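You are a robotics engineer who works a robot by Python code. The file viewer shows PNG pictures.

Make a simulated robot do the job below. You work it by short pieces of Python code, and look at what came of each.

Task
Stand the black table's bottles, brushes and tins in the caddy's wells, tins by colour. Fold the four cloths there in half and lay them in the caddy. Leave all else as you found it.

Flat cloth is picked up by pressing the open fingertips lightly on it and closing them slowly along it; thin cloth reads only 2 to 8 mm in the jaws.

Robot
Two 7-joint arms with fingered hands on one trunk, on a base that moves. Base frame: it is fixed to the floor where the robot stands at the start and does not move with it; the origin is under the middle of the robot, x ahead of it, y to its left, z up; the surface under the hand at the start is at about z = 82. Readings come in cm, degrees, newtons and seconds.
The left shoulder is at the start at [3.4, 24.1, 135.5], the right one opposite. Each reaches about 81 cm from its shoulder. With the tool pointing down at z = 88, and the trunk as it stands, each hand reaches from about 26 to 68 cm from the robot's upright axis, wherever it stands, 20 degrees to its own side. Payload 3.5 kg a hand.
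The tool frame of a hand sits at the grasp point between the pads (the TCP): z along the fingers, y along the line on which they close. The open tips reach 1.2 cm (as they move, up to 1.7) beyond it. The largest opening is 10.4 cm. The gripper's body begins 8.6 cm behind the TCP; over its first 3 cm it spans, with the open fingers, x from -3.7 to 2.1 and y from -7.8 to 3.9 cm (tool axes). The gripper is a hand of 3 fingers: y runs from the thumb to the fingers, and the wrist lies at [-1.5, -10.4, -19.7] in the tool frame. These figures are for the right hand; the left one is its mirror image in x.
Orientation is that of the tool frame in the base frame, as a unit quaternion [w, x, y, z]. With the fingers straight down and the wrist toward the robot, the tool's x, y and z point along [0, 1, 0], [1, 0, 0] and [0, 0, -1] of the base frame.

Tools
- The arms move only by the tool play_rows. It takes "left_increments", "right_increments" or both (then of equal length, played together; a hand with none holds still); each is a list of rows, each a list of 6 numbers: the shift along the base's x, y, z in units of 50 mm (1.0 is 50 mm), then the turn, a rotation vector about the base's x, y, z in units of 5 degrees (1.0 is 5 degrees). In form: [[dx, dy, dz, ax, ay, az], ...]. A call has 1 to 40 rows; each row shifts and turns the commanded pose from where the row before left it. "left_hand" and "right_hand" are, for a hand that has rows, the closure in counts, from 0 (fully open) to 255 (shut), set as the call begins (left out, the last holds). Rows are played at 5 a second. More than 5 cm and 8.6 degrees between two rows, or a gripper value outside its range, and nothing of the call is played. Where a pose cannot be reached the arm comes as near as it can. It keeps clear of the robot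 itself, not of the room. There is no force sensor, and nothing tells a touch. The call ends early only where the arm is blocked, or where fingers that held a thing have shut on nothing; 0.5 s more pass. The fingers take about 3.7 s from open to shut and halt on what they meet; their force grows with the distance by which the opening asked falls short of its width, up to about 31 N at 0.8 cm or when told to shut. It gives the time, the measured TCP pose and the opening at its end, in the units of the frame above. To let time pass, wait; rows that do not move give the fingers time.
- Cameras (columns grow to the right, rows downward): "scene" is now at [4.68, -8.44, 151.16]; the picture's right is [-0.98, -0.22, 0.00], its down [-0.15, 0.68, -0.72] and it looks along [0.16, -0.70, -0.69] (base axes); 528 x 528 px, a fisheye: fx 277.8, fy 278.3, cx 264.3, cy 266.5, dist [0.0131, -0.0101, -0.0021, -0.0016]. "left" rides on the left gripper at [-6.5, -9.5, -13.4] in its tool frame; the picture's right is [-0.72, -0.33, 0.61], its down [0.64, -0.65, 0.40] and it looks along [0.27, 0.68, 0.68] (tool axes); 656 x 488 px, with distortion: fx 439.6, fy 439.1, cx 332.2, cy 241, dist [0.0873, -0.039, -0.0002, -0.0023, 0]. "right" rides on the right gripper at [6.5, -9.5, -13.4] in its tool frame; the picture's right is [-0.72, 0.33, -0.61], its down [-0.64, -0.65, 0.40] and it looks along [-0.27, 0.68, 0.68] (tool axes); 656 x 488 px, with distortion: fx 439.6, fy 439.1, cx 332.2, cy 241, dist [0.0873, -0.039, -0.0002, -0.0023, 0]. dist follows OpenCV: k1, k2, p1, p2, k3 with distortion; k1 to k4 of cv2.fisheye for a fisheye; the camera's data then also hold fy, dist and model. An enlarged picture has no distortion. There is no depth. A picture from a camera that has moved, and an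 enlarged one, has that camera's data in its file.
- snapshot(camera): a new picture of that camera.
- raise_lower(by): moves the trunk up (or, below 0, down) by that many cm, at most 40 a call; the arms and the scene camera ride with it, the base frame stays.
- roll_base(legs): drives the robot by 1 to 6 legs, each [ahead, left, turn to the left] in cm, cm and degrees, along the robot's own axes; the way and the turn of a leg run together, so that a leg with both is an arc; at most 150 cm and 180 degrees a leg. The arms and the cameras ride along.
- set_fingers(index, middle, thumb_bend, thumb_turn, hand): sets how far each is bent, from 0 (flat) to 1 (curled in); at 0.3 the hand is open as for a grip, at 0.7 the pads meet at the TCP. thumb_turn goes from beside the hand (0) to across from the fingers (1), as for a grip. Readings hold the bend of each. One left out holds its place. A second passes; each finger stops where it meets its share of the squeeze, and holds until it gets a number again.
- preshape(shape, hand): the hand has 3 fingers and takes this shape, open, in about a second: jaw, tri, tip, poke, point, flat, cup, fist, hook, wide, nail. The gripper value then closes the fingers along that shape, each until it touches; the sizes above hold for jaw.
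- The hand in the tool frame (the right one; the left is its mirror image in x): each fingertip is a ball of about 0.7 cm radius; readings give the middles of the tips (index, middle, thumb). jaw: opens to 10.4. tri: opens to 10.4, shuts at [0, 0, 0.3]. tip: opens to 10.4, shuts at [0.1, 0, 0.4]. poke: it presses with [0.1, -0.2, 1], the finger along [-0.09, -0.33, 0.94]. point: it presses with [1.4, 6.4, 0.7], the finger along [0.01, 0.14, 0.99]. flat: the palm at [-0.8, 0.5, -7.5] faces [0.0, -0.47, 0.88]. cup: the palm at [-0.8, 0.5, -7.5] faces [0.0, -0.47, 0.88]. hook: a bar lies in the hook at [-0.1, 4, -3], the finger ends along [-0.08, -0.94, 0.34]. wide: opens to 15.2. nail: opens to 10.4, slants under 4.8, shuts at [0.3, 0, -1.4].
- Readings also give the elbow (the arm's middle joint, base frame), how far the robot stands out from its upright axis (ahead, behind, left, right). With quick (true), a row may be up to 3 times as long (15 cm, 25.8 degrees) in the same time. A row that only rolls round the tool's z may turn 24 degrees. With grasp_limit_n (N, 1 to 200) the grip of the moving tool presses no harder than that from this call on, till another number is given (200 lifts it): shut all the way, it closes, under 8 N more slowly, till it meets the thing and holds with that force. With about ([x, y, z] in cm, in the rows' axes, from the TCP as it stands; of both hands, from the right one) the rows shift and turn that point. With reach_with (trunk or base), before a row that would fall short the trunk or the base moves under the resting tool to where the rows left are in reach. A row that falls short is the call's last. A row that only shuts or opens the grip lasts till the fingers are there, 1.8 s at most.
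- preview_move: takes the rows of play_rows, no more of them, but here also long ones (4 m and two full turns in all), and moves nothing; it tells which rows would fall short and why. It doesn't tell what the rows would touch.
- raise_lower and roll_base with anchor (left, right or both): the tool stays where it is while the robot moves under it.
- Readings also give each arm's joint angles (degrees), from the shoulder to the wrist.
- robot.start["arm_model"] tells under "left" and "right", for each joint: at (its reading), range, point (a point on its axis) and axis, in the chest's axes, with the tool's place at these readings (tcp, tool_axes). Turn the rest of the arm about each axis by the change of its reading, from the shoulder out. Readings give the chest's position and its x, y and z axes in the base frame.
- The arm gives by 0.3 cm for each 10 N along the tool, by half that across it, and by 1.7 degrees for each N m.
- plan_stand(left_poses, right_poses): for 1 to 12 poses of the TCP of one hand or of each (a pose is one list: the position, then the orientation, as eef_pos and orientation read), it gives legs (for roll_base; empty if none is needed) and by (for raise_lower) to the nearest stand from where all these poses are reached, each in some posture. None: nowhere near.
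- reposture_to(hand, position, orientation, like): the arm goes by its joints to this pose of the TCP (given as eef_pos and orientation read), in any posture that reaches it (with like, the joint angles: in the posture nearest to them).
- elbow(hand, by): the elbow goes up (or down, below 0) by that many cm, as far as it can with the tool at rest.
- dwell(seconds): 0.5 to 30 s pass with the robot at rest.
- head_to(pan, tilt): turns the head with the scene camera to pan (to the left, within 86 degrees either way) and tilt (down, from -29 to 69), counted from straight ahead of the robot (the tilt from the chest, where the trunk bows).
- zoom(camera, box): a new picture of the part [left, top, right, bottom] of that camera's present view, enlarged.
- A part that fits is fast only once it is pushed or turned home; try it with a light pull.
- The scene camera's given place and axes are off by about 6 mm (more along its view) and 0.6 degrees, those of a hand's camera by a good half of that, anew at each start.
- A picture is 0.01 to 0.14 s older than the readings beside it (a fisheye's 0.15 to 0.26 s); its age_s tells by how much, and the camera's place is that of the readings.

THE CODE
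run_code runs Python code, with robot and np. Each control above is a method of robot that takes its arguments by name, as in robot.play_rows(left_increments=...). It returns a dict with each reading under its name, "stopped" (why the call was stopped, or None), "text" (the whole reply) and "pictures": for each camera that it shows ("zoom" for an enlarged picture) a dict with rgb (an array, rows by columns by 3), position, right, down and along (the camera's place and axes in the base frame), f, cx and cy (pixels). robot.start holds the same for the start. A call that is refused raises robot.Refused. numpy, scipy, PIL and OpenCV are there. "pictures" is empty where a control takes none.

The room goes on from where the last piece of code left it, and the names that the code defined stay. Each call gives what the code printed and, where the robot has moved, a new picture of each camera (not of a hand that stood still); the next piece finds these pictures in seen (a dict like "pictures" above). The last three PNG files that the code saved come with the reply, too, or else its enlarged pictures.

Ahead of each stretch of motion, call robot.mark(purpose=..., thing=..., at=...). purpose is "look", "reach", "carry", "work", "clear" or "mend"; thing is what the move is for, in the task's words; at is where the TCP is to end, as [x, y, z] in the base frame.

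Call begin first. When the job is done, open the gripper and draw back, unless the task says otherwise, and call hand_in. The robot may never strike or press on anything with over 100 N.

Request:
begin()

```text
The code runs in /workdir/runs/start0.
t: 0.0
left_eef_pos: [34.67, -0.15, 101.44]
left_orientation: [0.0, 0.708, 0.706, 0.0]
left_opening: 10.36
left_shape: jaw
left_bend: [0.3, 0.3, 0.3, 0.97]
left_fingertips: [[-0.68, 5.76, 0.32], [1.03, 5.91, 0.45], [0.01, -5.86, 0.19]]
left_joint angles: [10.8, -3.6, -49.4, 120.2, -24.0, -102.1, 39.6]
left_elbow: [9.71, 20.0, 106.1]
right_eef_pos: [30.03, -41.82, 103.83]
right_orientation: [0.001, 0.706, 0.708, -0.001]
right_opening: 10.36
right_shape: jaw
right_bend: [0.3, 0.3, 0.3, 0.97]
right_fingertips: [[0.62, 5.75, 0.32], [-1.07, 5.88, 0.38], [0.05, -5.89, 0.25]]
right_joint angles: [-43.8, 50.5, 36.9, 134.4, 49.6, -61.8, 17.5]
right_elbow: [-7.8, -48.4, 121.4]
trunk travel left (down, up): [-45.0, 30.5]
robot x, y, heading: [0.12, -0.03, -0.2]
stands out: [42.0, 24.0, 30.0, 56.0]
chest position: [1.41, -0.0, 135.54]
chest axes: [[0.9992, 0.0, -0.0392], [0.0, 1.0, 0.0], [0.0392, 0.0, 0.9992]]
head pan, tilt: [-77.6, 43.8]
at 0 s; pictures: scene, right, left
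```

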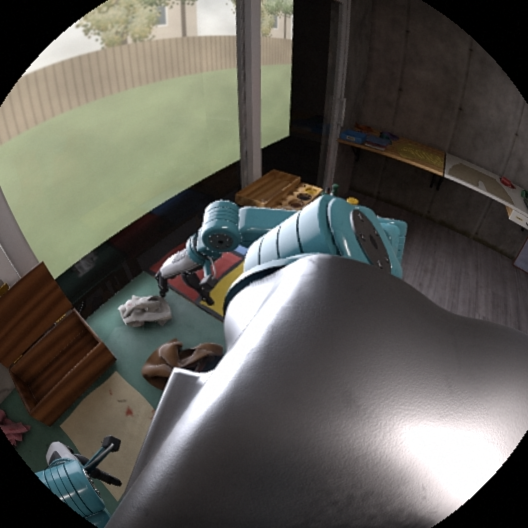

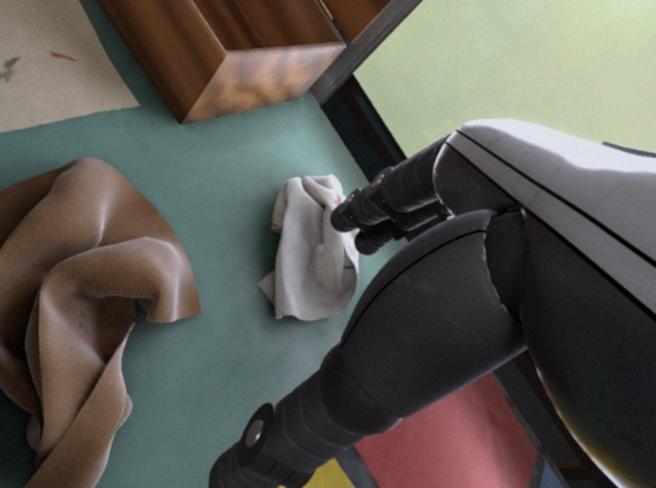

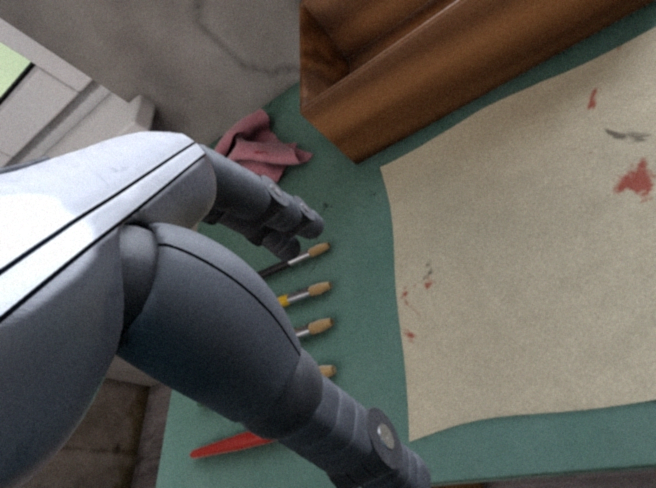

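```python
print(robot.start.keys())
print(robot.start['text'])
print(robot.start['arm_model'])
for k,v in robot.start['pictures'].items():
    print(k,{a:(b if a!='rgb' else b.shape) for a,b in v.items()})
r=robot.zoom(camera='scene',box=[200,110,420,290])
print(r.keys())
print({a:(b if a!='rgb' else b.shape) for a,b in r['pictures']['zoom'].items()})
```

```text
dict_keys(['stopped', 'text', 't', 'left_eef_pos', 'left_orientation', 'left_opening', 'left_shape', 'left_bend', 'left_fingertips', 'left_joint angles', 'left_elbow', 'right_eef_pos', 'right_orientation', 'right_opening', 'right_shape', 'right_bend', 'right_fingertips', 'right_joint angles', 'right_elbow', 'trunk travel left (down, up)', 'robot x, y, heading', 'stands out', 'chest position', 'chest axes', 'head pan, tilt', 'pictures', 'arm_model'])
t: 0.0
left_eef_pos: [34.67, -0.15, 101.44]
left_orientation: [0.0, 0.708, 0.706, 0.0]
left_opening: 10.36
left_shape: jaw
left_bend: [0.3, 0.3, 0.3, 0.97]
left_fingertips: [[-0.68, 5.76, 0.32], [1.03, 5.91, 0.45], [0.01, -5.86, 0.19]]
left_joint angles: [10.8, -3.6, -49.4, 120.2, -24.0, -102.1, 39.6]
left_elbow: [9.71, 20.0, 106.1]
right_eef_pos: [30.03, -41.82, 103.83]
right_orientation: [0.001, 0.706, 0.708, -0.001]
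right_opening: 10.36
right_shape: jaw
right_bend: [0.3, 0.3, 0.3, 0.97]
right_fingertips: [[0.62, 5.75, 0.32], [-1.07, 5.88, 0.38], [0.05, -5.89, 0.25]]
right_joint angles: [-43.8, 50.5, 36.9, 134.4, 49.6, -61.8, 17.5]
right_elbow: [-7.8, -48.4, 121.4]
trunk travel left (down, up): [-45.0, 30.5]
robot x, y, heading: [0.12, -0.03, -0.2]
stands out: [42.0, 24.0, 30.0, 56.0]
chest position: [1.41, -0.0, 135.54]
chest axes: [[0.9992, 0.0, -0.0392], [0.0, 1.0, 0.0], [0.0392, 0.0, 0.9992]]
head pan, tilt: [-77.6, 43.8]
{'left': {'at': [10.82, -3.58, -49.44, 120.23, -23.96, -102.11, 39.62], 'range': [[-66.0, 170.0], [-23.0, 147.0], [-147.0, 147.0], [2.0, 144.0], [-164.0, 164.0], [-115.0, 115.0], [-172.0, 172.0]], 'point': [[2.0, 17.35, 0.0], [2.0, 24.05, 0.0], [3.69, 23.49, -8.87], [9.46, 19.99, -29.08], [14.84, 13.18, -25.57], [23.36, 1.37, -13.47], [26.84, 1.37, -17.73]], 'axis': [[0.0, -1.0, 0.0], [0.9822, 0.0, 0.1877], [-0.1873, 0.0625, 0.9803], [-0.7539, -0.649, -0.1027], [-0.4498, 0.6236, -0.6393], [-0.4944, -0.77, -0.4033], [-0.6329, 0.0009, 0.7742]], 'slides': [False, False, False, False, False, False, False], 'tcp': [34.57, -0.15, -32.77], 'tool_axes': [[0.0009, 1.0, -0.0004], [0.9992, -0.0009, 0.0395], [0.0395, -0.0005, -0.9992]]}, 'right': {'at': [-43.79, 50.54, 36.88, 134.44, 49.57, -61.82, 17.53], 'range': [[-66.0, 170.0], [-23.0, 147.0], [-147.0, 147.0], [2.0, 144.0], [-164.0, 164.0], [-115.0, 115.0], [-172.0, 172.0]], 'point': [[2.0, -17.35, 0.0], [2.0, -24.05, 0.0], [-1.98, -31.04, -4.15], [-8.68, -48.43, -14.47], [0.68, -48.39, -14.38], [18.64, -43.32, -11.26], [22.12, -43.32, -15.52]], 'axis': [[0.0, -1.0, 0.0], [-0.7219, 0.0, 0.692], [-0.4398, -0.7721, -0.4588], [-0.0059, -0.5083, 0.8611], [0.9491, 0.2683, 0.1649], [0.2358, -0.9526, 0.1925], [0.6321, -0.0001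, -0.7749]], 'slides': [False, False, False, False, False, False, False], 'tcp': [29.84, -41.82, -30.57], 'tool_axes': [[-0.0025, 1.0, -0.0022], [0.9993, 0.0026, 0.0385], [0.0385, -0.0021, -0.9993]]}}
scene {'position': array([  4.68,  -8.44, 151.16]), 'right': array([-0.9766, -0.2152,  0.    ]), 'down': array([-0.149 ,  0.6764, -0.7213]), 'along': array([ 0.1552, -0.7044, -0.6927]), 'f': 277.8, 'cx': 264.3, 'cy': 266.5, 'fy': 278.3, 'dist': array([ 0.0131, -0.0101, -0.0021, -0.0016]), 'model': 'fisheye', 'age_s': 0.217, 'rgb': (528, 528, 3)}
right {'position': array([ 20.57, -35.3 , 117.22]), 'right': array([ 0.3281, -0.7168,  0.6152]), 'down': array([-0.6502, -0.6438, -0.4034]), 'along': array([ 0.6853, -0.2677, -0.6773]), 'f': 439.6, 'cx': 332.2, 'cy': 241.0, 'fy': 439.1, 'dist': array([ 0.0873, -0.039 , -0.0002, -0.0023,  0.    ]), 'model': 'radial', 'age_s': 0.043, 'rgb': (488, 656, 3)}
left {'position': array([ 25.15,  -6.64, 114.83]), 'right': array([-0.3253, -0.7194, -0.6136]), 'down': array([-0.6519,  0.6407, -0.4056]), 'along': array([ 0.6849,  0.2681, -0.6775]), 'f': 439.6, 'cx': 332.2, 'cy': 241.0, 'fy': 439.1, 'dist': array([ 0.0873, -0.039 , -0.0002, -0.0023,  0.    ]), 'model': 'radial', 'age_s': 0.043, 'rgb': (488, 656, 3)}
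dict_keys(['stopped', 'text', '1.94 times; it has an f, cx and cy of its own', 'pictures'])
{'position': array([  4.68,  -8.44, 151.16]), 'right': array([-0.9766, -0.2152,  0.    ]), 'down': array([-0.149 ,  0.6764, -0.7213]), 'along': array([ 0.1552, -0.7044, -0.6927]), 'f': 539.8, 'cx': 142.2, 'cy': 431.7, 'age_s': 0.217, 'rgb': (528, 528, 3)}
at 0 s; pictures: 002_zoom.png
```

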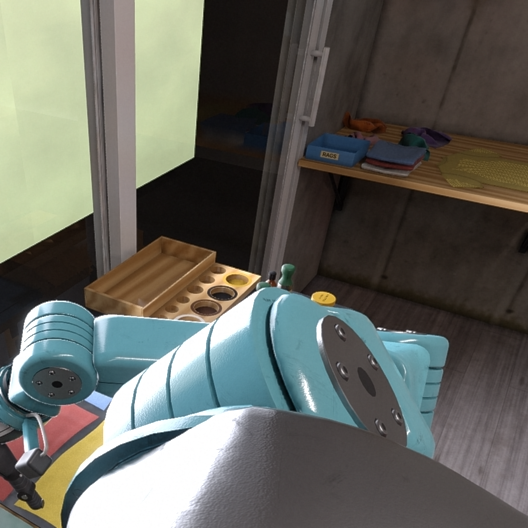

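```python
import numpy as np, cv2
from PIL import Image
def show(r,keys=None):
    for k in ['stopped','t','left_eef_pos','left_orientation','left_opening','right_eef_pos','right_orientation','right_opening','robot x, y, heading','chest position','head pan, tilt','stands out']:
        if k in r: print(k,r[k])
robot.mark(purpose='look',thing='black table',at=[30.03,-41.82,103.83])
r=robot.head_to(pan=-35,tilt=42)
show(r)
print(r['pictures'].keys())
```

```text
stopped None
t 1.5
left_eef_pos [34.67, -0.15, 101.45]
left_orientation [0.0, 0.708, 0.706, 0.0]
left_opening 10.36
right_eef_pos [30.03, -41.82, 103.83]
right_orientation [0.001, 0.706, 0.708, -0.001]
right_opening 10.36
robot x, y, heading [0.12, -0.03, -0.2]
chest position [1.41, -0.0, 135.54]
head pan, tilt [-35.0, 42.0]
stands out [42.0, 24.0, 30.0, 56.0]
dict_keys([])
at 2 s; pictures: scene
```

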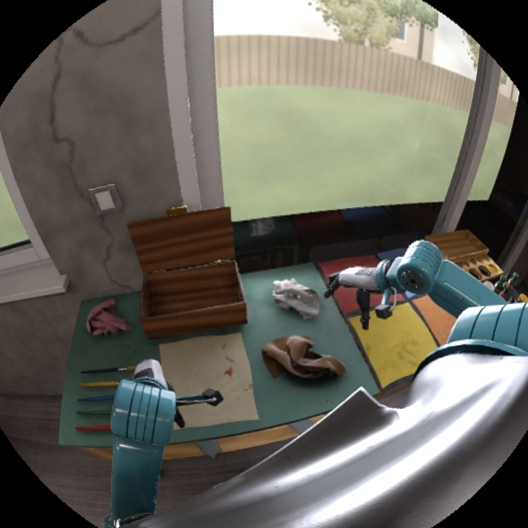

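```python
def cam_R(p): return np.array([p['right'],p['down'],p['along']],float)
def project(p,P):
    P=np.atleast_2d(np.array(P,float))
    R=cam_R(p)
    c=(P-np.array(p['position']))@R.T
    fx=p['f']; fy=p.get('fy',fx)
    m=p.get('model',None)
    if m=='fisheye':
        rr=np.hypot(c[:,0],c[:,1])+1e-9
        th=np.arctan2(rr,c[:,2]); k=p['dist']
        td=th*(1+k[0]*th**2+k[1]*th**4+k[2]*th**6+k[3]*th**8)
        u=fx*td*c[:,0]/rr+p['cx']; v=fy*td*c[:,1]/rr+p['cy']
        bad=th>1.35
    else:
        z=np.where(c[:,2]>1e-3,c[:,2],1e-3)
        x=c[:,0]/z; y=c[:,1]/z
        bad=c[:,2]<=1e-3
        if m=='radial':
            k1,k2,p1,p2,k3=p['dist']; r2=x*x+y*y
            bad|=r2>1.3
            d=1+k1*r2+k2*r2**2+k3*r2**3
            x,y=x*d+2*p1*x*y+p2*(r2+2*x*x), y*d+p1*(r2+2*y*y)+2*p2*x*y
        u=fx*x+p['cx']; v=fy*y+p['cy']
    u=np.where(bad,-1e4,u); v=np.where(bad,-1e4,v)
    return np.stack([u,v],1)
def ray(p,uv):
    uv=np.array(uv,float).reshape(-1,1,2)
    fx=p['f']; fy=p.get('fy',fx)
    K=np.array([[fx,0,p['cx']],[0,fy,p['cy']],[0,0,1.]])
    m=p.get('model',None)
    if m=='fisheye':
        x=(uv[:,0,0]-p['cx'])/fx; y=(uv[:,0,1]-p['cy'])/fy
        td=np.hypot(x,y)+1e-9; th=td.copy(); k=p['dist']
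        for _ in range(20):
            th=td/(1+k[0]*th**2+k[1]*th**4+k[2]*th**6+k[3]*th**8)
        d=np.stack([np.sin(th)*x/td,np.sin(th)*y/td,np.cos(th)],1)
    else:
        n=cv2.undistortPoints(uv,K,np.array(p['dist'],float) if m=='radial' else None)[:,0]
        d=np.c_[n,np.ones(len(n))]
    d=d@cam_R(p)
    return d/np.linalg.norm(d,axis=1,keepdims=True)
def onz(p,uv,z):
    d=ray(p,uv); o=np.array(p['position'])
    t=(z-o[2])/d[:,2]
    return np.round(o+d*t[:,None],2)
def tri(obs):
    A=np.zeros((3,3)); b=np.zeros(3); L=[]
    for p,uv in obs:
        d=ray(p,uv)[0]; o=np.array(p['position']); M=np.eye(3)-np.outer(d,d)
        A+=M; b+=M@o; L.append((M,o))
    X=np.linalg.solve(A,b)
    return np.round(X,2),[round(float(np.linalg.norm(M@(X-o))),2) for M,o in L]
def ortho(p,z,x0,x1,y0,y1,s=8,grid=10,name=None,gain=1.0):
    # picture: up = +x, left = +y
    H=int((x1-x0)*s); W=int((y1-y0)*s)
    xs=x1-(np.arange(H)+.5)/s; ys=y1-(np.arange(W)+.5)/s
    X,Y=np.meshgrid(xs,ys,indexing='ij')
    uv=project(p,np.c_[X.ravel(),Y.ravel(),np.full(X.size,z)]).astype(np.float32)
    im=cv2.remap(p['rgb'],uv[:,0].reshape(H,W),uv[:,1].reshape(H,W),cv2.INTER_CUBIC)
    if gain!=1.0: im=(255*(im/255.)**(1/gain)).astype(np.uint8)
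    im=np.ascontiguousarray(im)
    if grid:
        ov=im.copy()
        for x in np.arange(np.ceil(x0/grid)*grid,x1,grid):
            rr=int((x1-x)*s); cv2.line(ov,(0,rr),(W,rr),(255,255,255),1)
        for y in np.arange(np.ceil(y0/grid)*grid,y1,grid):
            c=int((y1-y)*s); cv2.line(ov,(c,0),(c,H),(255,255,255),1)
        im=cv2.addWeighted(ov,0.3,im,0.7,0)
        for x in np.arange(np.ceil(x0/grid)*grid,x1,grid):
            rr=int((x1-x)*s); cv2.putText(im,str(int(x)),(2,rr-2),0,0.4,(255,255,0),1)
        for y in np.arange(np.ceil(y0/grid)*grid,y1,grid):
            c=int((y1-y)*s); cv2.putText(im,str(int(y)),(c+2,12),0,0.4,(0,255,255),1)
    if name: Image.fromarray(im).save(name)
    return im
S0=robot.start['pictures']['scene']; S1=seen['scene']
ortho(S1,82,-50,100,-150,50,s=5,name='o1.png',gain=1.3)
ortho(S0,82,-50,100,-150,50,s=5,name='o0.png',gain=1.3)
```

```text
at 2 s; pictures: o1.png, o0.png
```

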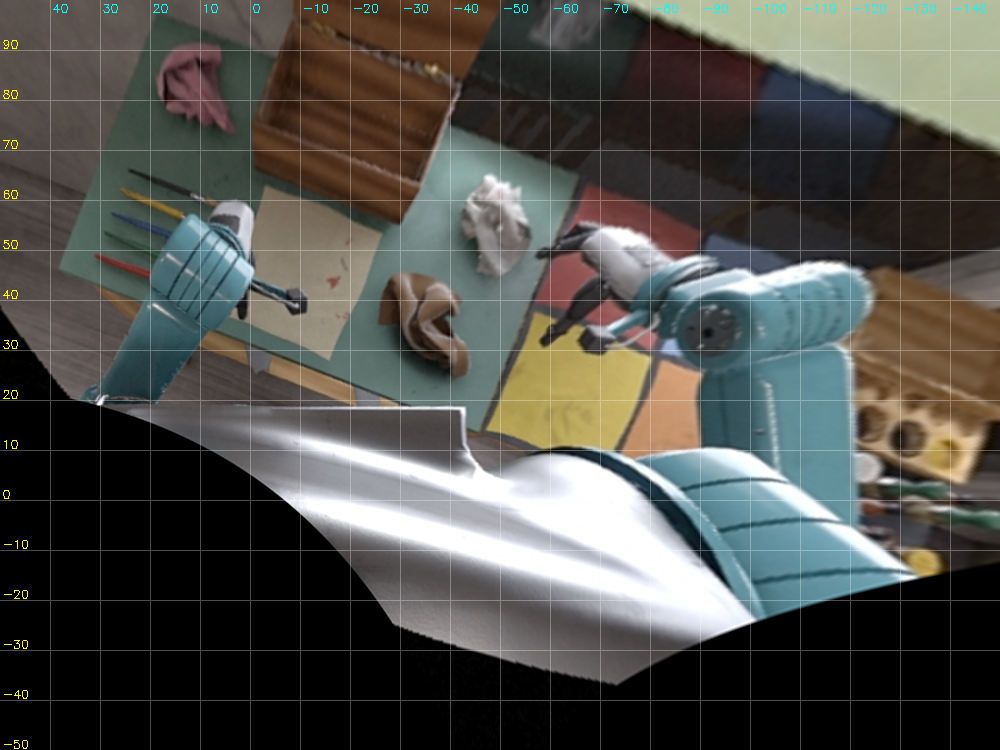

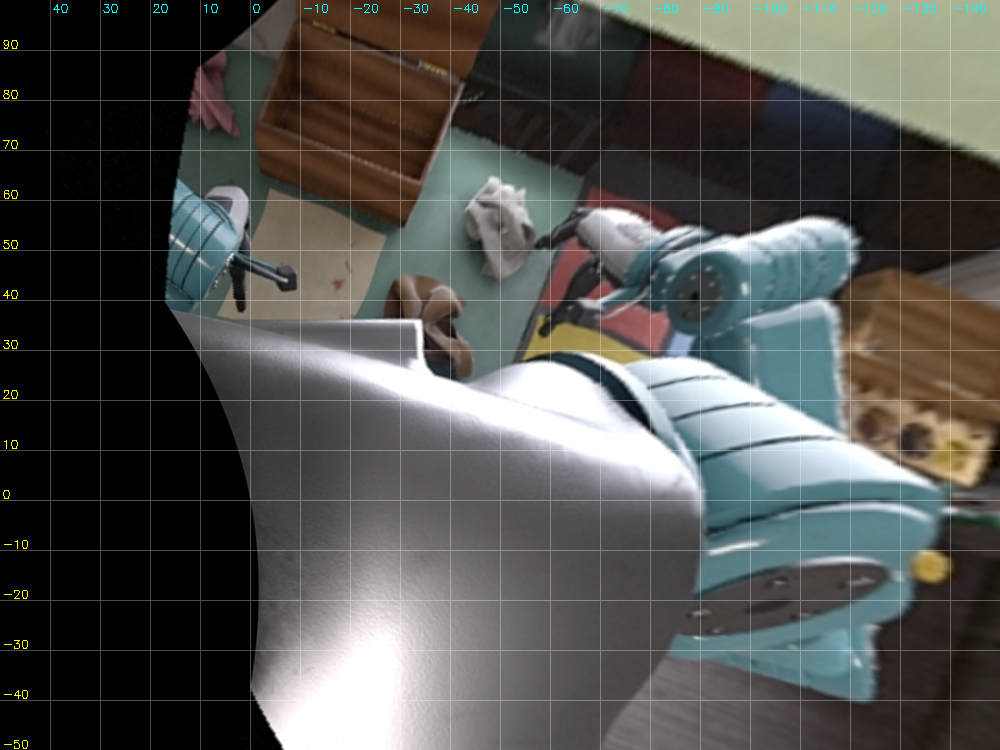

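```python
robot.zoom(camera='scene',box=[40,330,340,528])
robot.zoom(camera='scene',box=[380,190,528,340])
print(onz(S1,[[59,443],[376,392],[81,300],[312,263]],82))
```

```text
[[ 46.41  37.98  82.  ]
 [ 14.32 -44.96  82.  ]
 [ 97.56  18.67  82.  ]
 [ 64.35 -65.35  82.  ]]
at 2 s; pictures: 005_zoom.png, 006_zoom.png
```

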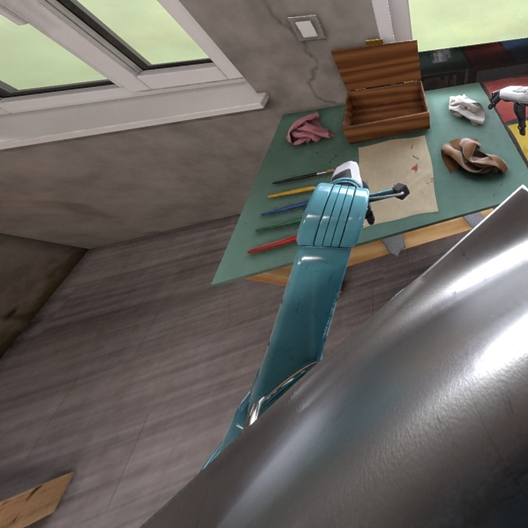

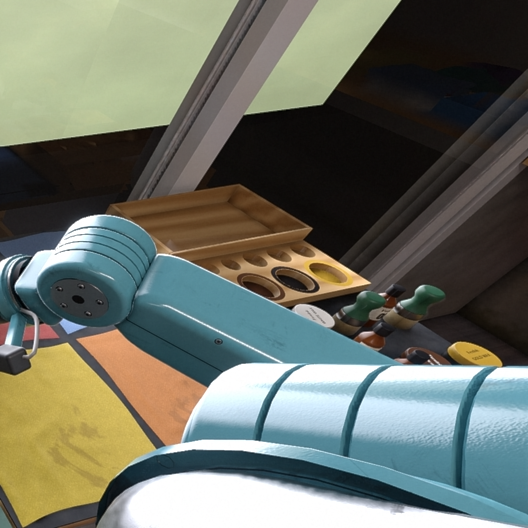

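```python
robot.mark(purpose='reach',thing='black table',at=[-3,-90,101.4])
r=robot.roll_base(legs=[[-21.3,-83.0,-20.8]])
show(r)
r=robot.head_to(pan=0,tilt=48)
show(r)
```

```text
stopped None
t 7.0
left_eef_pos [-3.09, -89.88, 101.45]
left_orientation [0.0, 0.823, 0.569, 0.0]
left_opening 10.36
right_eef_pos [-22.14, -127.23, 103.81]
right_orientation [0.001, 0.822, 0.57, -0.001]
right_opening 10.36
robot x, y, heading [-35.65, -77.07, -20.5]
chest position [-34.17, -78.02, 135.56]
head pan, tilt [-35.0, 42.0]
stands out [42.0, 24.0, 30.0, 56.0]
stopped None
t 8.4
left_eef_pos [-3.08, -89.86, 101.45]
left_orientation [0.0, 0.823, 0.569, 0.0]
left_opening 10.36
right_eef_pos [-22.13, -127.21, 103.83]
right_orientation [0.001, 0.822, 0.57, -0.001]
right_opening 10.36
robot x, y, heading [-35.66, -77.09, -20.5]
chest position [-34.15, -77.99, 135.56]
head pan, tilt [0.0, 48.0]
stands out [42.0, 24.0, 30.0, 56.0]
at 8 s; pictures: scene, right, left
```

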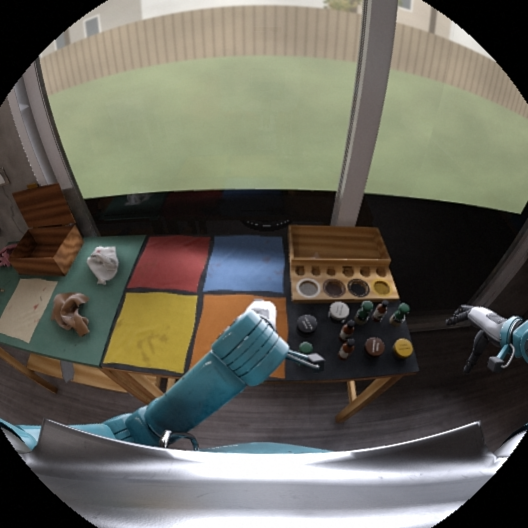

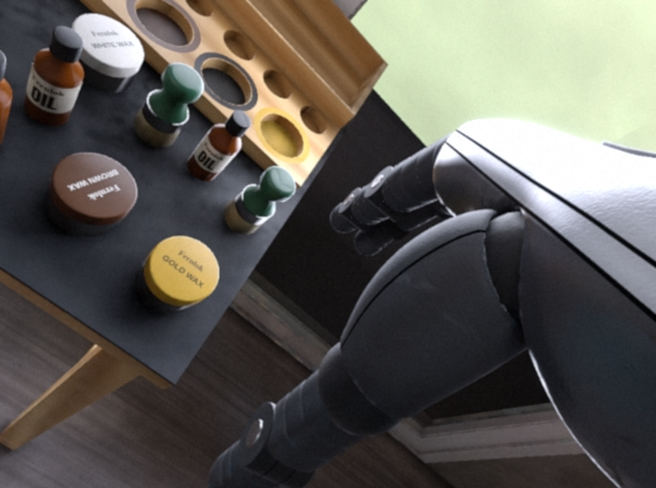

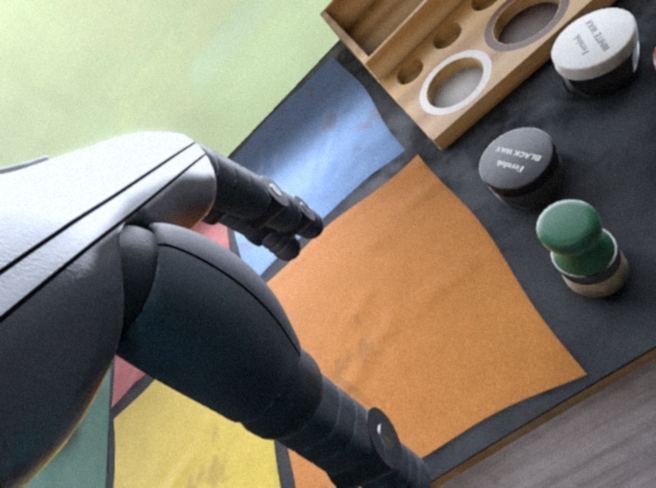

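```python
from scipy.spatial.transform import Rotation as Rot
TH=np.radians(-20.5); TO=np.array([-35.66,-77.09,0.])
RT=Rot.from_euler('z',TH).as_matrix()   # T -> base
def toB(p): return np.array(p,float)@RT.T+TO
def toT(p): return (np.array(p,float)-TO)@RT
def picT(p):
    q=dict(p); q['position']=toT(p['position'])
    for k in ('right','down','along'): q[k]=np.array(p[k])@RT
    return q
def Z(cam,box):
    return picT(robot.zoom(camera=cam,box=box)['pictures']['zoom'])
A={k:picT(v) for k,v in seen.items()}
print(A['scene']['position'])
z1=Z('scene',[280,215,420,385])
z2=Z('scene',[284,255,404,310])
z3=Z('scene',[290,290,420,375])
```

```text
[ 11.40065213  -0.33886719 150.56      ]
at 8 s; pictures: 010_zoom.png, 011_zoom.png, 012_zoom.png
```

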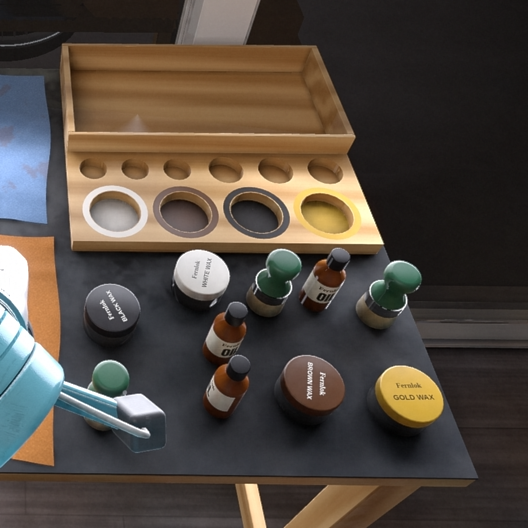

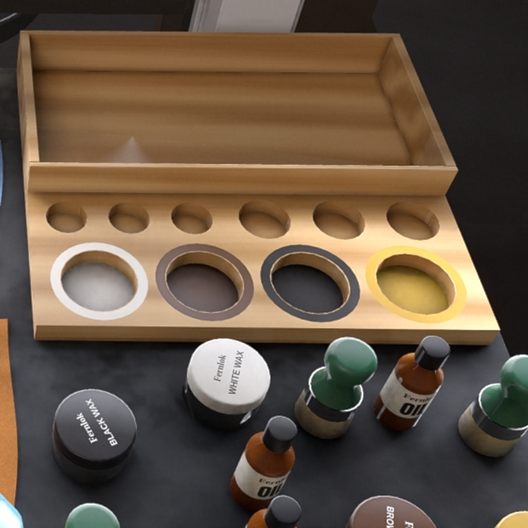

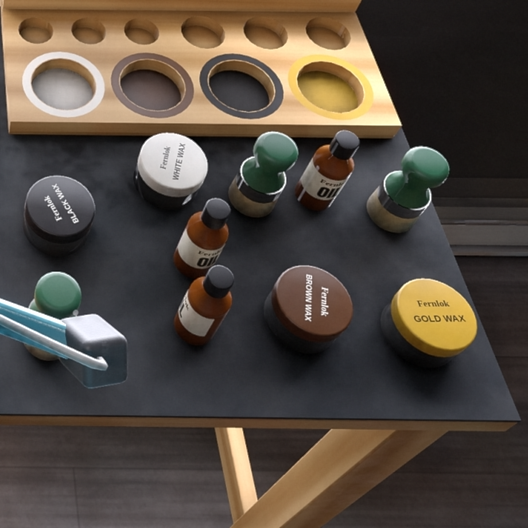

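```python
zr1=Z('right',[0,0,330,245])
zr2=Z('right',[0,120,330,400])
zl1=Z('left',[380,0,656,310])
```

```text
at 8 s; pictures: 013_zoom.png, 014_zoom.png, 015_zoom.png
```

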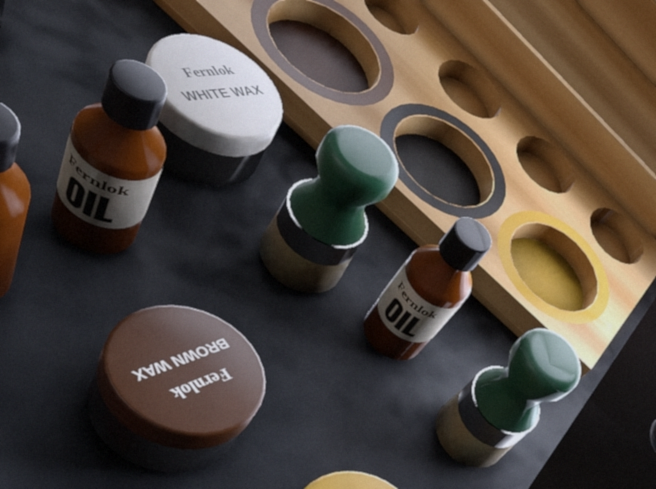

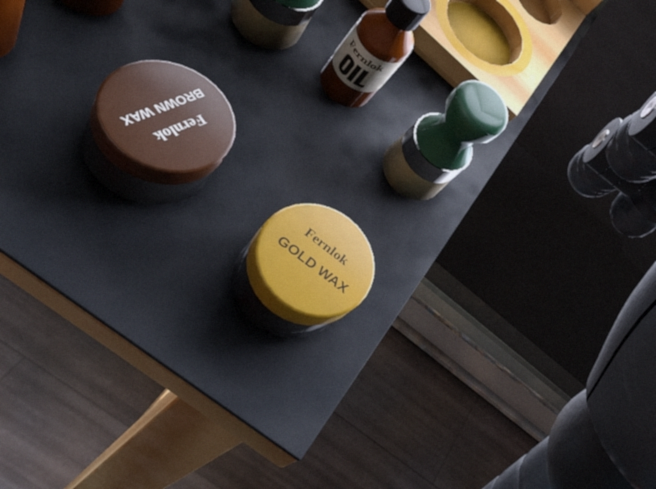

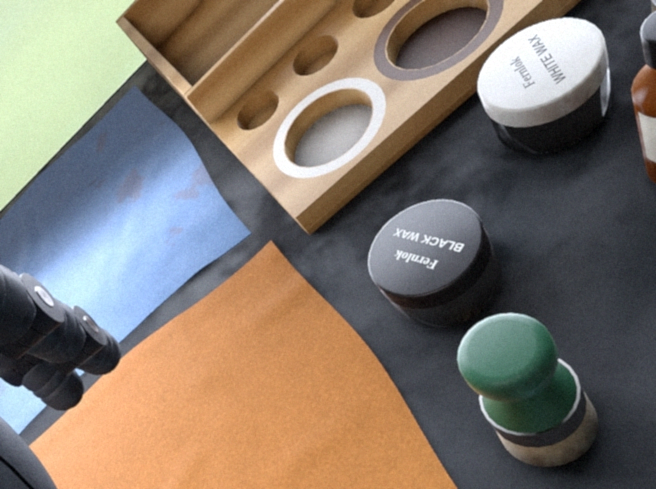

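```python
ortho(A['scene'],82,28,98,-55,55,s=10,name='o1.png',gain=1.3)
z4=Z('scene',[95,220,300,385])
```

```text
at 8 s; pictures: o1.png
```

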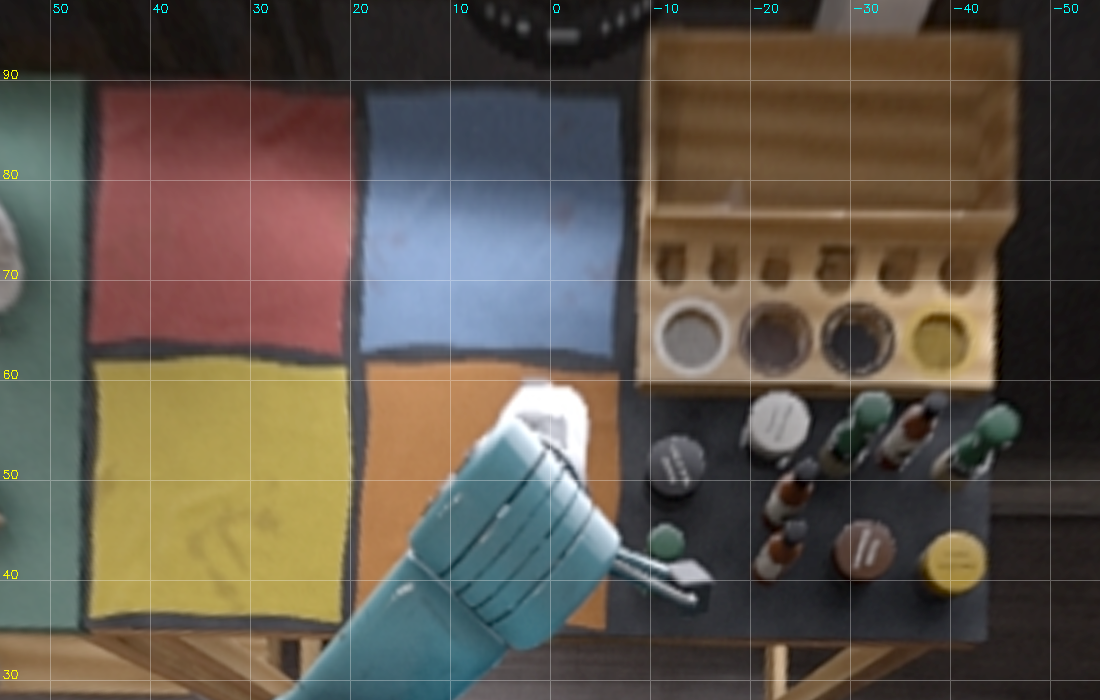

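```python
F={'white lid':[(zr1,(215,88)),(z3,(172,162)),(zl1,(543,68))],
'black lid':[(zl1,(427,250)),(z3,(59,204))],
'brown lid':[(zr1,(184,374)),(z3,(312,301))],
'gold lid':[(zr2,(315,257)),(z3,(435,314))],
'table FR':[(zr2,(301,460)),(z3,(520,421))],
'caddy FL bot':[(zl1,(309,234)),(z2,(35,340))],
'caddy FL top':[(zl1,(296,219)),(z2,(35,325))],
'caddy FR top':[(zr1,(592,367)),(z2,(500,330))],
'orange FarR':[(zl1,(272,240)),(z1,(54,237))],
'blue NearR':[(zl1,(250,234)),(z1,(47,222))],
'w white':[(zl1,(330,129)),(z2,(99,281))],
'w brown':[(zr1,(322,42)),(z2,(204,282)),(zl1,(440,27))],
'w black':[(zr1,(442,160)),(z2,(309,283))],
'w gold':[(zr1,(553,266)),(z2,(416,284))],
's1':[(zl1,(258,109)),(z2,(66,217))],
's2':[(zl1,(316,55)),(z2,(128,217))],
'b1':[(zr1,(469,88)),(z2,(264,219))],
'b2':[(zr1,(545,164)),(z2,(338,219))],
'b3':[(zr1,(617,235)),(z2,(413,220))],
'bottle mid cap':[(zr1,(137,80)),(z3,(217,208))],
'bottle far cap':[(zr1,(472,234)),(z3,(346,140))],
'brush mid top':[(zr1,(362,155)),(z3,(276,147))],
'brush right top':[(zr1,(549,356)),(z3,(428,163))],
'brush left top':[(zl1,(505,350)),(z3,(58,289))],
'tray FR top':[(A['right'],(352,113)),(z2,(457,169))],
'tray BR top':[(A['right'],(387,65)),(z2,(399,34))],
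'tray FL top':[(zl1,(186,96)),(z2,(29,163))],
'tray BL top':[(zl1,(116,22)),(z2,(20,31))],
}
for k,v in F.items(): print(k,*tri(v))
for k in A: print(k,A[k]['position'])
```

```text
white lid [ 52.3  -21.57  86.02] [0.11, 0.42, 0.4]
black lid [ 52.12 -12.92  80.55] [0.04, 0.04]
brown lid [ 40.64 -29.58  85.73] [0.31, 0.31]
gold lid [ 39.55 -38.07  86.06] [0.24, 0.24]
table FR [ 33.27 -43.29  82.44] [0.22, 0.22]
caddy FL bot [59.2  -9.05 80.7 ] [0.06, 0.06]
caddy FL top [59.71 -9.02 81.98] [0.03, 0.03]
caddy FR top [ 57.14 -42.43  84.67] [0.15, 0.15]
orange FarR [61.14 -7.09 80.68] [0.08, 0.08]
blue NearR [63.52 -6.33 80.33] [0.17, 0.17]
w white [ 63.95 -14.45  81.94] [0.05, 0.05]
w brown [ 60.92 -21.62  85.03] [0.16, 0.44, 0.45]
w black [ 61.29 -29.46  84.75] [0.25, 0.25]
w gold [ 61.18 -37.46  84.76] [0.24, 0.24]
s1 [ 69.7  -12.27  83.01] [0.06, 0.06]
s2 [ 69.94 -17.46  82.7 ] [0.12, 0.12]
b1 [ 67.63 -27.4   84.82] [0.21, 0.21]
b2 [ 67.73 -33.31  84.68] [0.22, 0.22]
b3 [ 67.62 -39.21  84.71] [0.19, 0.19]
bottle mid cap [ 45.37 -22.33  90.99] [0.29, 0.29]
bottle far cap [ 51.47 -33.67  90.82] [0.21, 0.21]
brush mid top [ 51.19 -28.37  90.2 ] [0.25, 0.25]
brush right top [ 49.64 -39.48  90.33] [0.26, 0.26]
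brush left top [ 44.63 -11.97  79.95] [0.1, 0.1]
tray FR top [ 70.04 -42.24  87.92] [0.3, 0.3]
tray BR top [ 86.88 -42.78  87.66] [0.21, 0.21]
tray FL top [72.97 -9.24 85.96] [0.03, 0.03]
tray BL top [89.18 -9.48 86.39] [0.02, 0.02]
scene [ 11.40065213  -0.33886719 150.56      ]
right [ 20.77153935 -35.65351249 117.21      ]
left [ 25.45076374  -7.0216184  114.83      ]
at 8 s; pictures: none, as the robot has not moved
```

```python
za=Z('right',[50,0,170,100])
zb=Z('right',[170,20,330,180])
zc=Z('right',[130,200,250,330])
```

```text
at 8 s; pictures: 017_zoom.png, 018_zoom.png, 019_zoom.png
```

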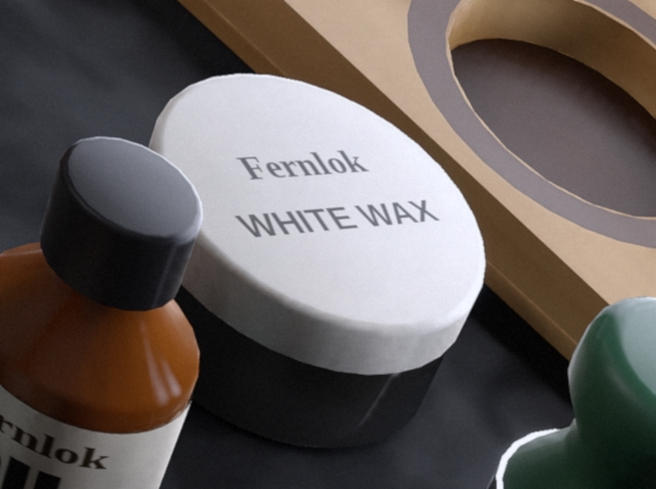

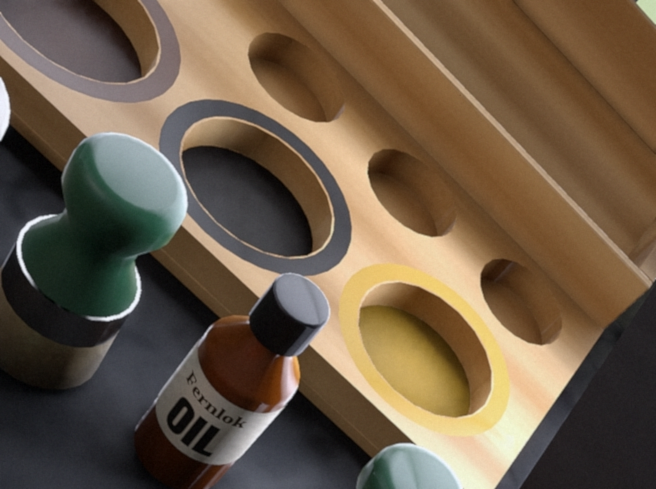

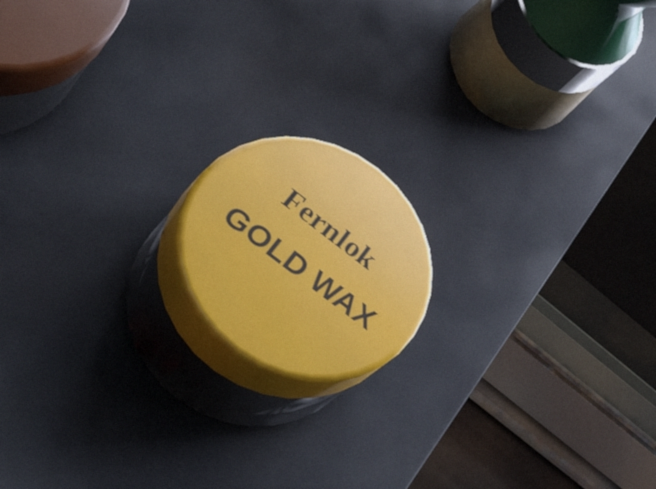

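```python
def fitc(P):
    P=np.array(P)[:,:2]
    M=np.c_[2*P,np.ones(len(P))]; s=np.linalg.lstsq(M,(P**2).sum(1),rcond=None)[0]
    r=np.sqrt(s[2]+s[0]**2+s[1]**2)
    return np.round(s[:2],2),round(2*r,2),round(float(np.std(np.linalg.norm(P-s[:2],axis=1))),3)
a=ortho(zb,84.75,56,74,-44,-23,s=40,grid=1,name='o1.png')
b=ortho(z2,84.75,56,74,-44,-7,s=30,grid=1,name='o2.png')
c=ortho(zc,86,34,46,-44,-32,s=40,grid=1,name='o3.png')
```

```text
at 8 s; pictures: o1.png, o2.png, o3.png
```

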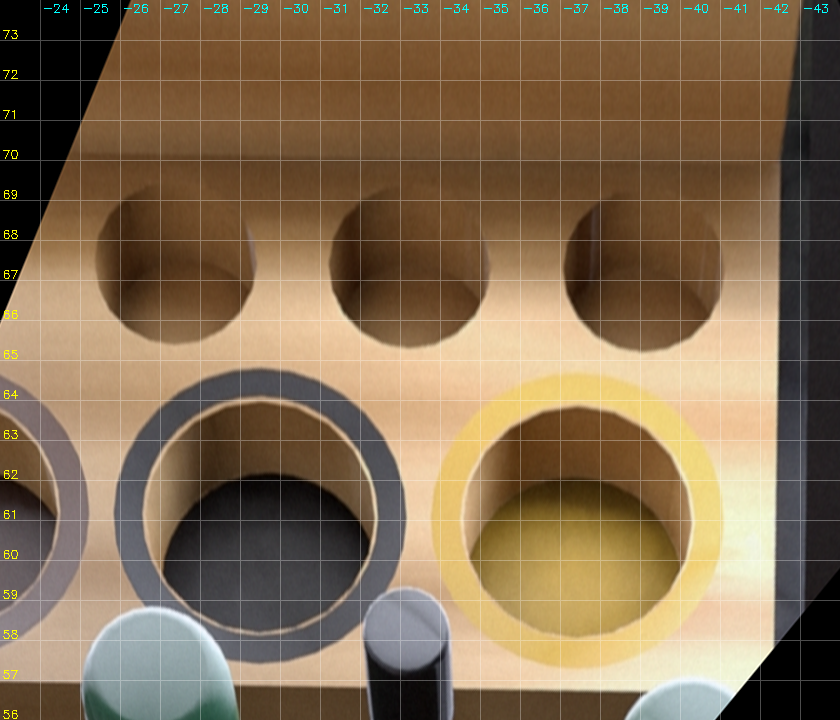

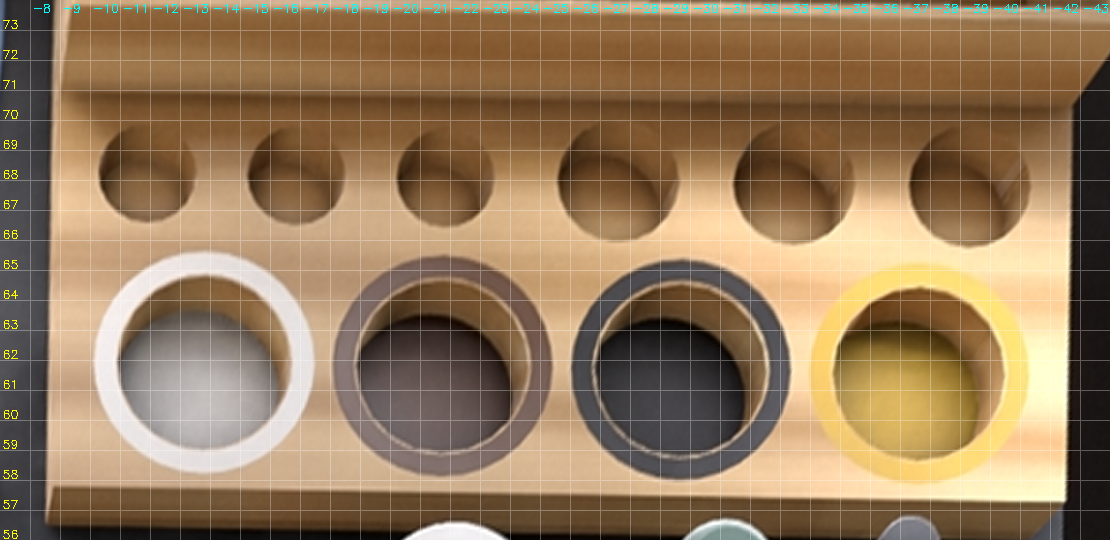

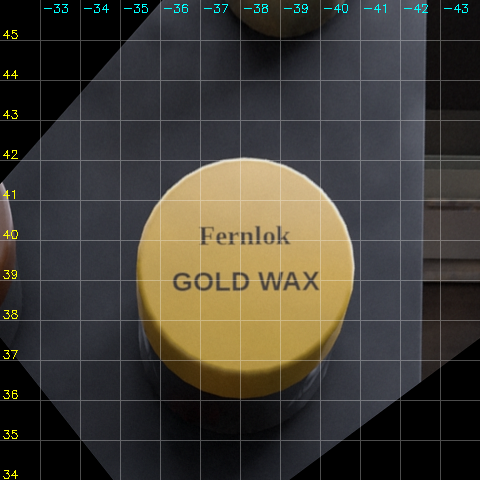

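```python
from scipy.ndimage import map_coordinates, gaussian_filter1d
from scipy.optimize import least_squares
CAL={'scene':np.zeros(6),'left':np.zeros(6),'right':np.zeros(6)}
def cor(p,cal=None):
    c=(cal or CAL)[p['cam']]
    R=cam_R(p); q=dict(p)
    q['position']=np.array(p['position'])+c[:3]@R
    R2=Rot.from_rotvec(np.radians(c[3:])).as_matrix()@R
    q['right'],q['down'],q['along']=R2
    return q
def Z(cam,box):
    box=[int(round(b)) for b in box]
    q=picT(robot.zoom(camera=cam,box=box)['pictures']['zoom']); q['cam']=cam; return q
def S(cam):
    q=picT(robot.snapshot(camera=cam)['pictures'][cam]); q['cam']=cam; return q
for k in A: A[k]['cam']=k
for q in (z1,z2,z3,z4): q['cam']='scene'
for q in (zr1,zr2,za,zb,zc): q['cam']='right'
zl1['cam']='left'
def onz2(p,uv,z):
    d=ray(p,uv); o=np.array(p['position']); t=(z-o[2])/d[:,2]
    return o+d*t[:,None]
def circ(c,r,n=72,a0=0,a1=360):
    th=np.radians(np.linspace(a0,a1,n,endpoint=(a1-a0<360)))
    return np.c_[c[0]+r*np.cos(th),c[1]+r*np.sin(th),np.full(n,c[2])]
def samp(p,P):
    uv=project(p,P); im=p['rgb']; H,W=im.shape[:2]
    ok=(uv[:,0]>1)&(uv[:,0]<W-2)&(uv[:,1]>1)&(uv[:,1]<H-2)
    if '_f' not in p: p['_f']=cv2.GaussianBlur(np.sqrt(im.astype(np.float32)),(0,0),0.7)
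    v=np.stack([map_coordinates(p['_f'][...,k],[uv[:,1],uv[:,0]],order=1,mode='nearest') for k in range(3)],1)
    return v,ok
def findcirc(p,c,r,srch=0.6,n=90,a0=0,a1=360,rfree=0.12):
    # p is a corrected picture; Hough-like search, then radial edge fit
    th=np.radians(np.linspace(a0,a1,n,endpoint=(a1-a0<360))); U=np.c_[np.cos(th),np.sin(th),np.zeros(n)]
    c=np.array(c,float)
    ds=np.arange(-srch*1.5-0.4,srch*1.5+0.4,0.015)
    def prof(c):
        P=c[None,None]+U[:,None]*(r+ds)[None,:,None]
        v,ok=samp(p,P.reshape(-1,3)); v=v.reshape(n,len(ds),3); ok=ok.reshape(n,len(ds))
        g=np.linalg.norm(gaussian_filter1d(v,2.0,axis=1,order=1),axis=2)
        return g*ok
    g=prof(c); gc=np.minimum(g,np.percentile(g,93))
    best=None
    for dx in np.arange(-srch,srch+.01,0.04):
        for dy in np.arange(-srch,srch+.01,0.04):
            off=U[:,0]*dx+U[:,1]*dy; off=off-(dx*dx+dy*dy-off**2)/(2*r)
            for dr in (-rfree/2,0,rfree/2):
                i=np.clip(np.round((off+dr-ds[0])/0.015).astype(int),0,len(ds)-1)
                s=gc[np.arange(n),i].sum()
                if best is None or s>best[0]: best=(s,dx,dy,dr)
    c=c+[best[1],best[2],0]; g=prof(c)
    m=np.abs(ds-best[3])<0.11; gi=g[:,m]; i=gi.argmax(1); st=gi.max(1)
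    keep=(i>0)&(i<m.sum()-1)&(st>0.25*np.median(st[st>0]) if (st>0).any() else False)
    P=c+U*(r+ds[m][i])[:,None]; P=P[keep]
    if len(P)<10: return None
    f=lambda x: np.r_[np.linalg.norm(P[:,:2]-x[:2],axis=1)-x[2],(x[2]-r)*0.02/rfree]
    s=least_squares(f,[c[0],c[1],r],loss='cauchy',f_scale=0.025)
    res=f(s.x)[:-1]; inl=np.abs(res)<0.05
    return dict(c=np.array([s.x[0],s.x[1],c[2]]),r=s.x[2],n=int(inl.sum()),rms=float(res[inl].std()) if inl.any() else 9,P=P[inl])
ZD=84.75
W={'white':[61.4,-13.6,3.65],'brown':[61.3,-21.55,3.65],'black':[61.2,-29.5,3.65],'gold':[61.1,-37.45,3.65],
   's1':[67.7,-11.6,1.6],'s2':[67.65,-16.6,1.6],'s3':[67.6,-21.6,1.6],'b1':[67.55,-27.35,2.02],'b2':[67.45,-33.2,2.02],'b3':[67.35,-39.1,2.02]}
OBS=[]
def addwells(p,names=None,srch=0.5,minn=45,verbose=True,store=True):
    q=cor(p); out={}
    for k,w in W.items():
        if names and k not in names: continue
        uv=project(q,[w[0],w[1],ZD])[0]; H,Wd=p['rgb'].shape[:2]
        if not(0<uv[0]<Wd and 0<uv[1]<H): continue
        f=findcirc(q,[w[0],w[1],ZD],w[2],srch=srch)
        if f is None: continue
        ok=f['n']>=minn
        if verbose: print(p['cam'],k,np.round(f['c'][:2],2),'d',np.round(f['c'][:2]-w[:2],2),'r',round(f['r'],3),f['n'],round(f['rms'],3),'' if ok else 'skip')
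        if ok:
            out[k]=f
            if store: OBS.append((p,k,project(q,f['P'])))
    return out
zl2=Z('left',[380,0,580,140]); zr3=Z('right',[100,0,300,150])
o=addwells(z2,srch=0.9); o=addwells(zb); o=addwells(zr3,['brown']); o=addwells(zl2,srch=0.8)
```

```text
scene white [ 61.92 -13.81] d [ 0.52 -0.21] r 3.677 90 0.013 
scene brown [ 61.79 -21.75] d [ 0.49 -0.2 ] r 3.66 90 0.013 
scene black [ 61.67 -29.7 ] d [ 0.47 -0.2 ] r 3.653 90 0.012 
scene gold [ 60.96 -36.93] d [-0.14  0.52] r 3.699 18 0.025 skip
scene s1 [ 68.21 -11.91] d [ 0.51 -0.31] r 1.61 70 0.02 
scene s2 [ 68.14 -16.88] d [ 0.49 -0.28] r 1.613 72 0.02 
scene s3 [ 68.06 -21.85] d [ 0.46 -0.25] r 1.613 73 0.016 
scene b1 [ 67.96 -27.61] d [ 0.41 -0.26] r 2.004 69 0.018 
scene b2 [ 67.88 -33.47] d [ 0.43 -0.27] r 2.006 67 0.019 
scene b3 [ 67.78 -39.33] d [ 0.43 -0.23] r 2.006 68 0.015 
right brown [ 61.21 -21.53] d [-0.09  0.02] r 3.698 43 0.009 skip
right black [ 61.1 -29.5] d [-0.1  0. ] r 3.663 79 0.016 
right gold [ 60.97 -37.43] d [-0.13  0.02] r 3.67 90 0.017 
right b1 [ 67.43 -27.39] d [-0.12 -0.04] r 2.012 62 0.017 
right b2 [ 67.33 -33.24] d [-0.12 -0.04] r 2.007 66 0.017 
right b3 [ 67.24 -39.1 ] d [-0.11  0.  ] r 2.005 68 0.015 
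right brown [ 61.23 -21.56] d [-0.07 -0.01] r 3.68 70 0.017 
left white [ 61.03 -13.81] d [-0.37 -0.21] r 3.633 90 0.012 
left brown [ 60.88 -21.66] d [-0.42 -0.11] r 3.621 66 0.009 
left s1 [ 67.25 -11.95] d [-0.45 -0.35] r 1.594 69 0.012 
left s2 [ 67.16 -16.86] d [-0.49 -0.26] r 1.598 79 0.01 
left s3 [ 67.06 -21.78] d [-0.54 -0.18] r 1.608 48 0.011
at 8 s; pictures: 020_zoom.png, 021_zoom.png
```

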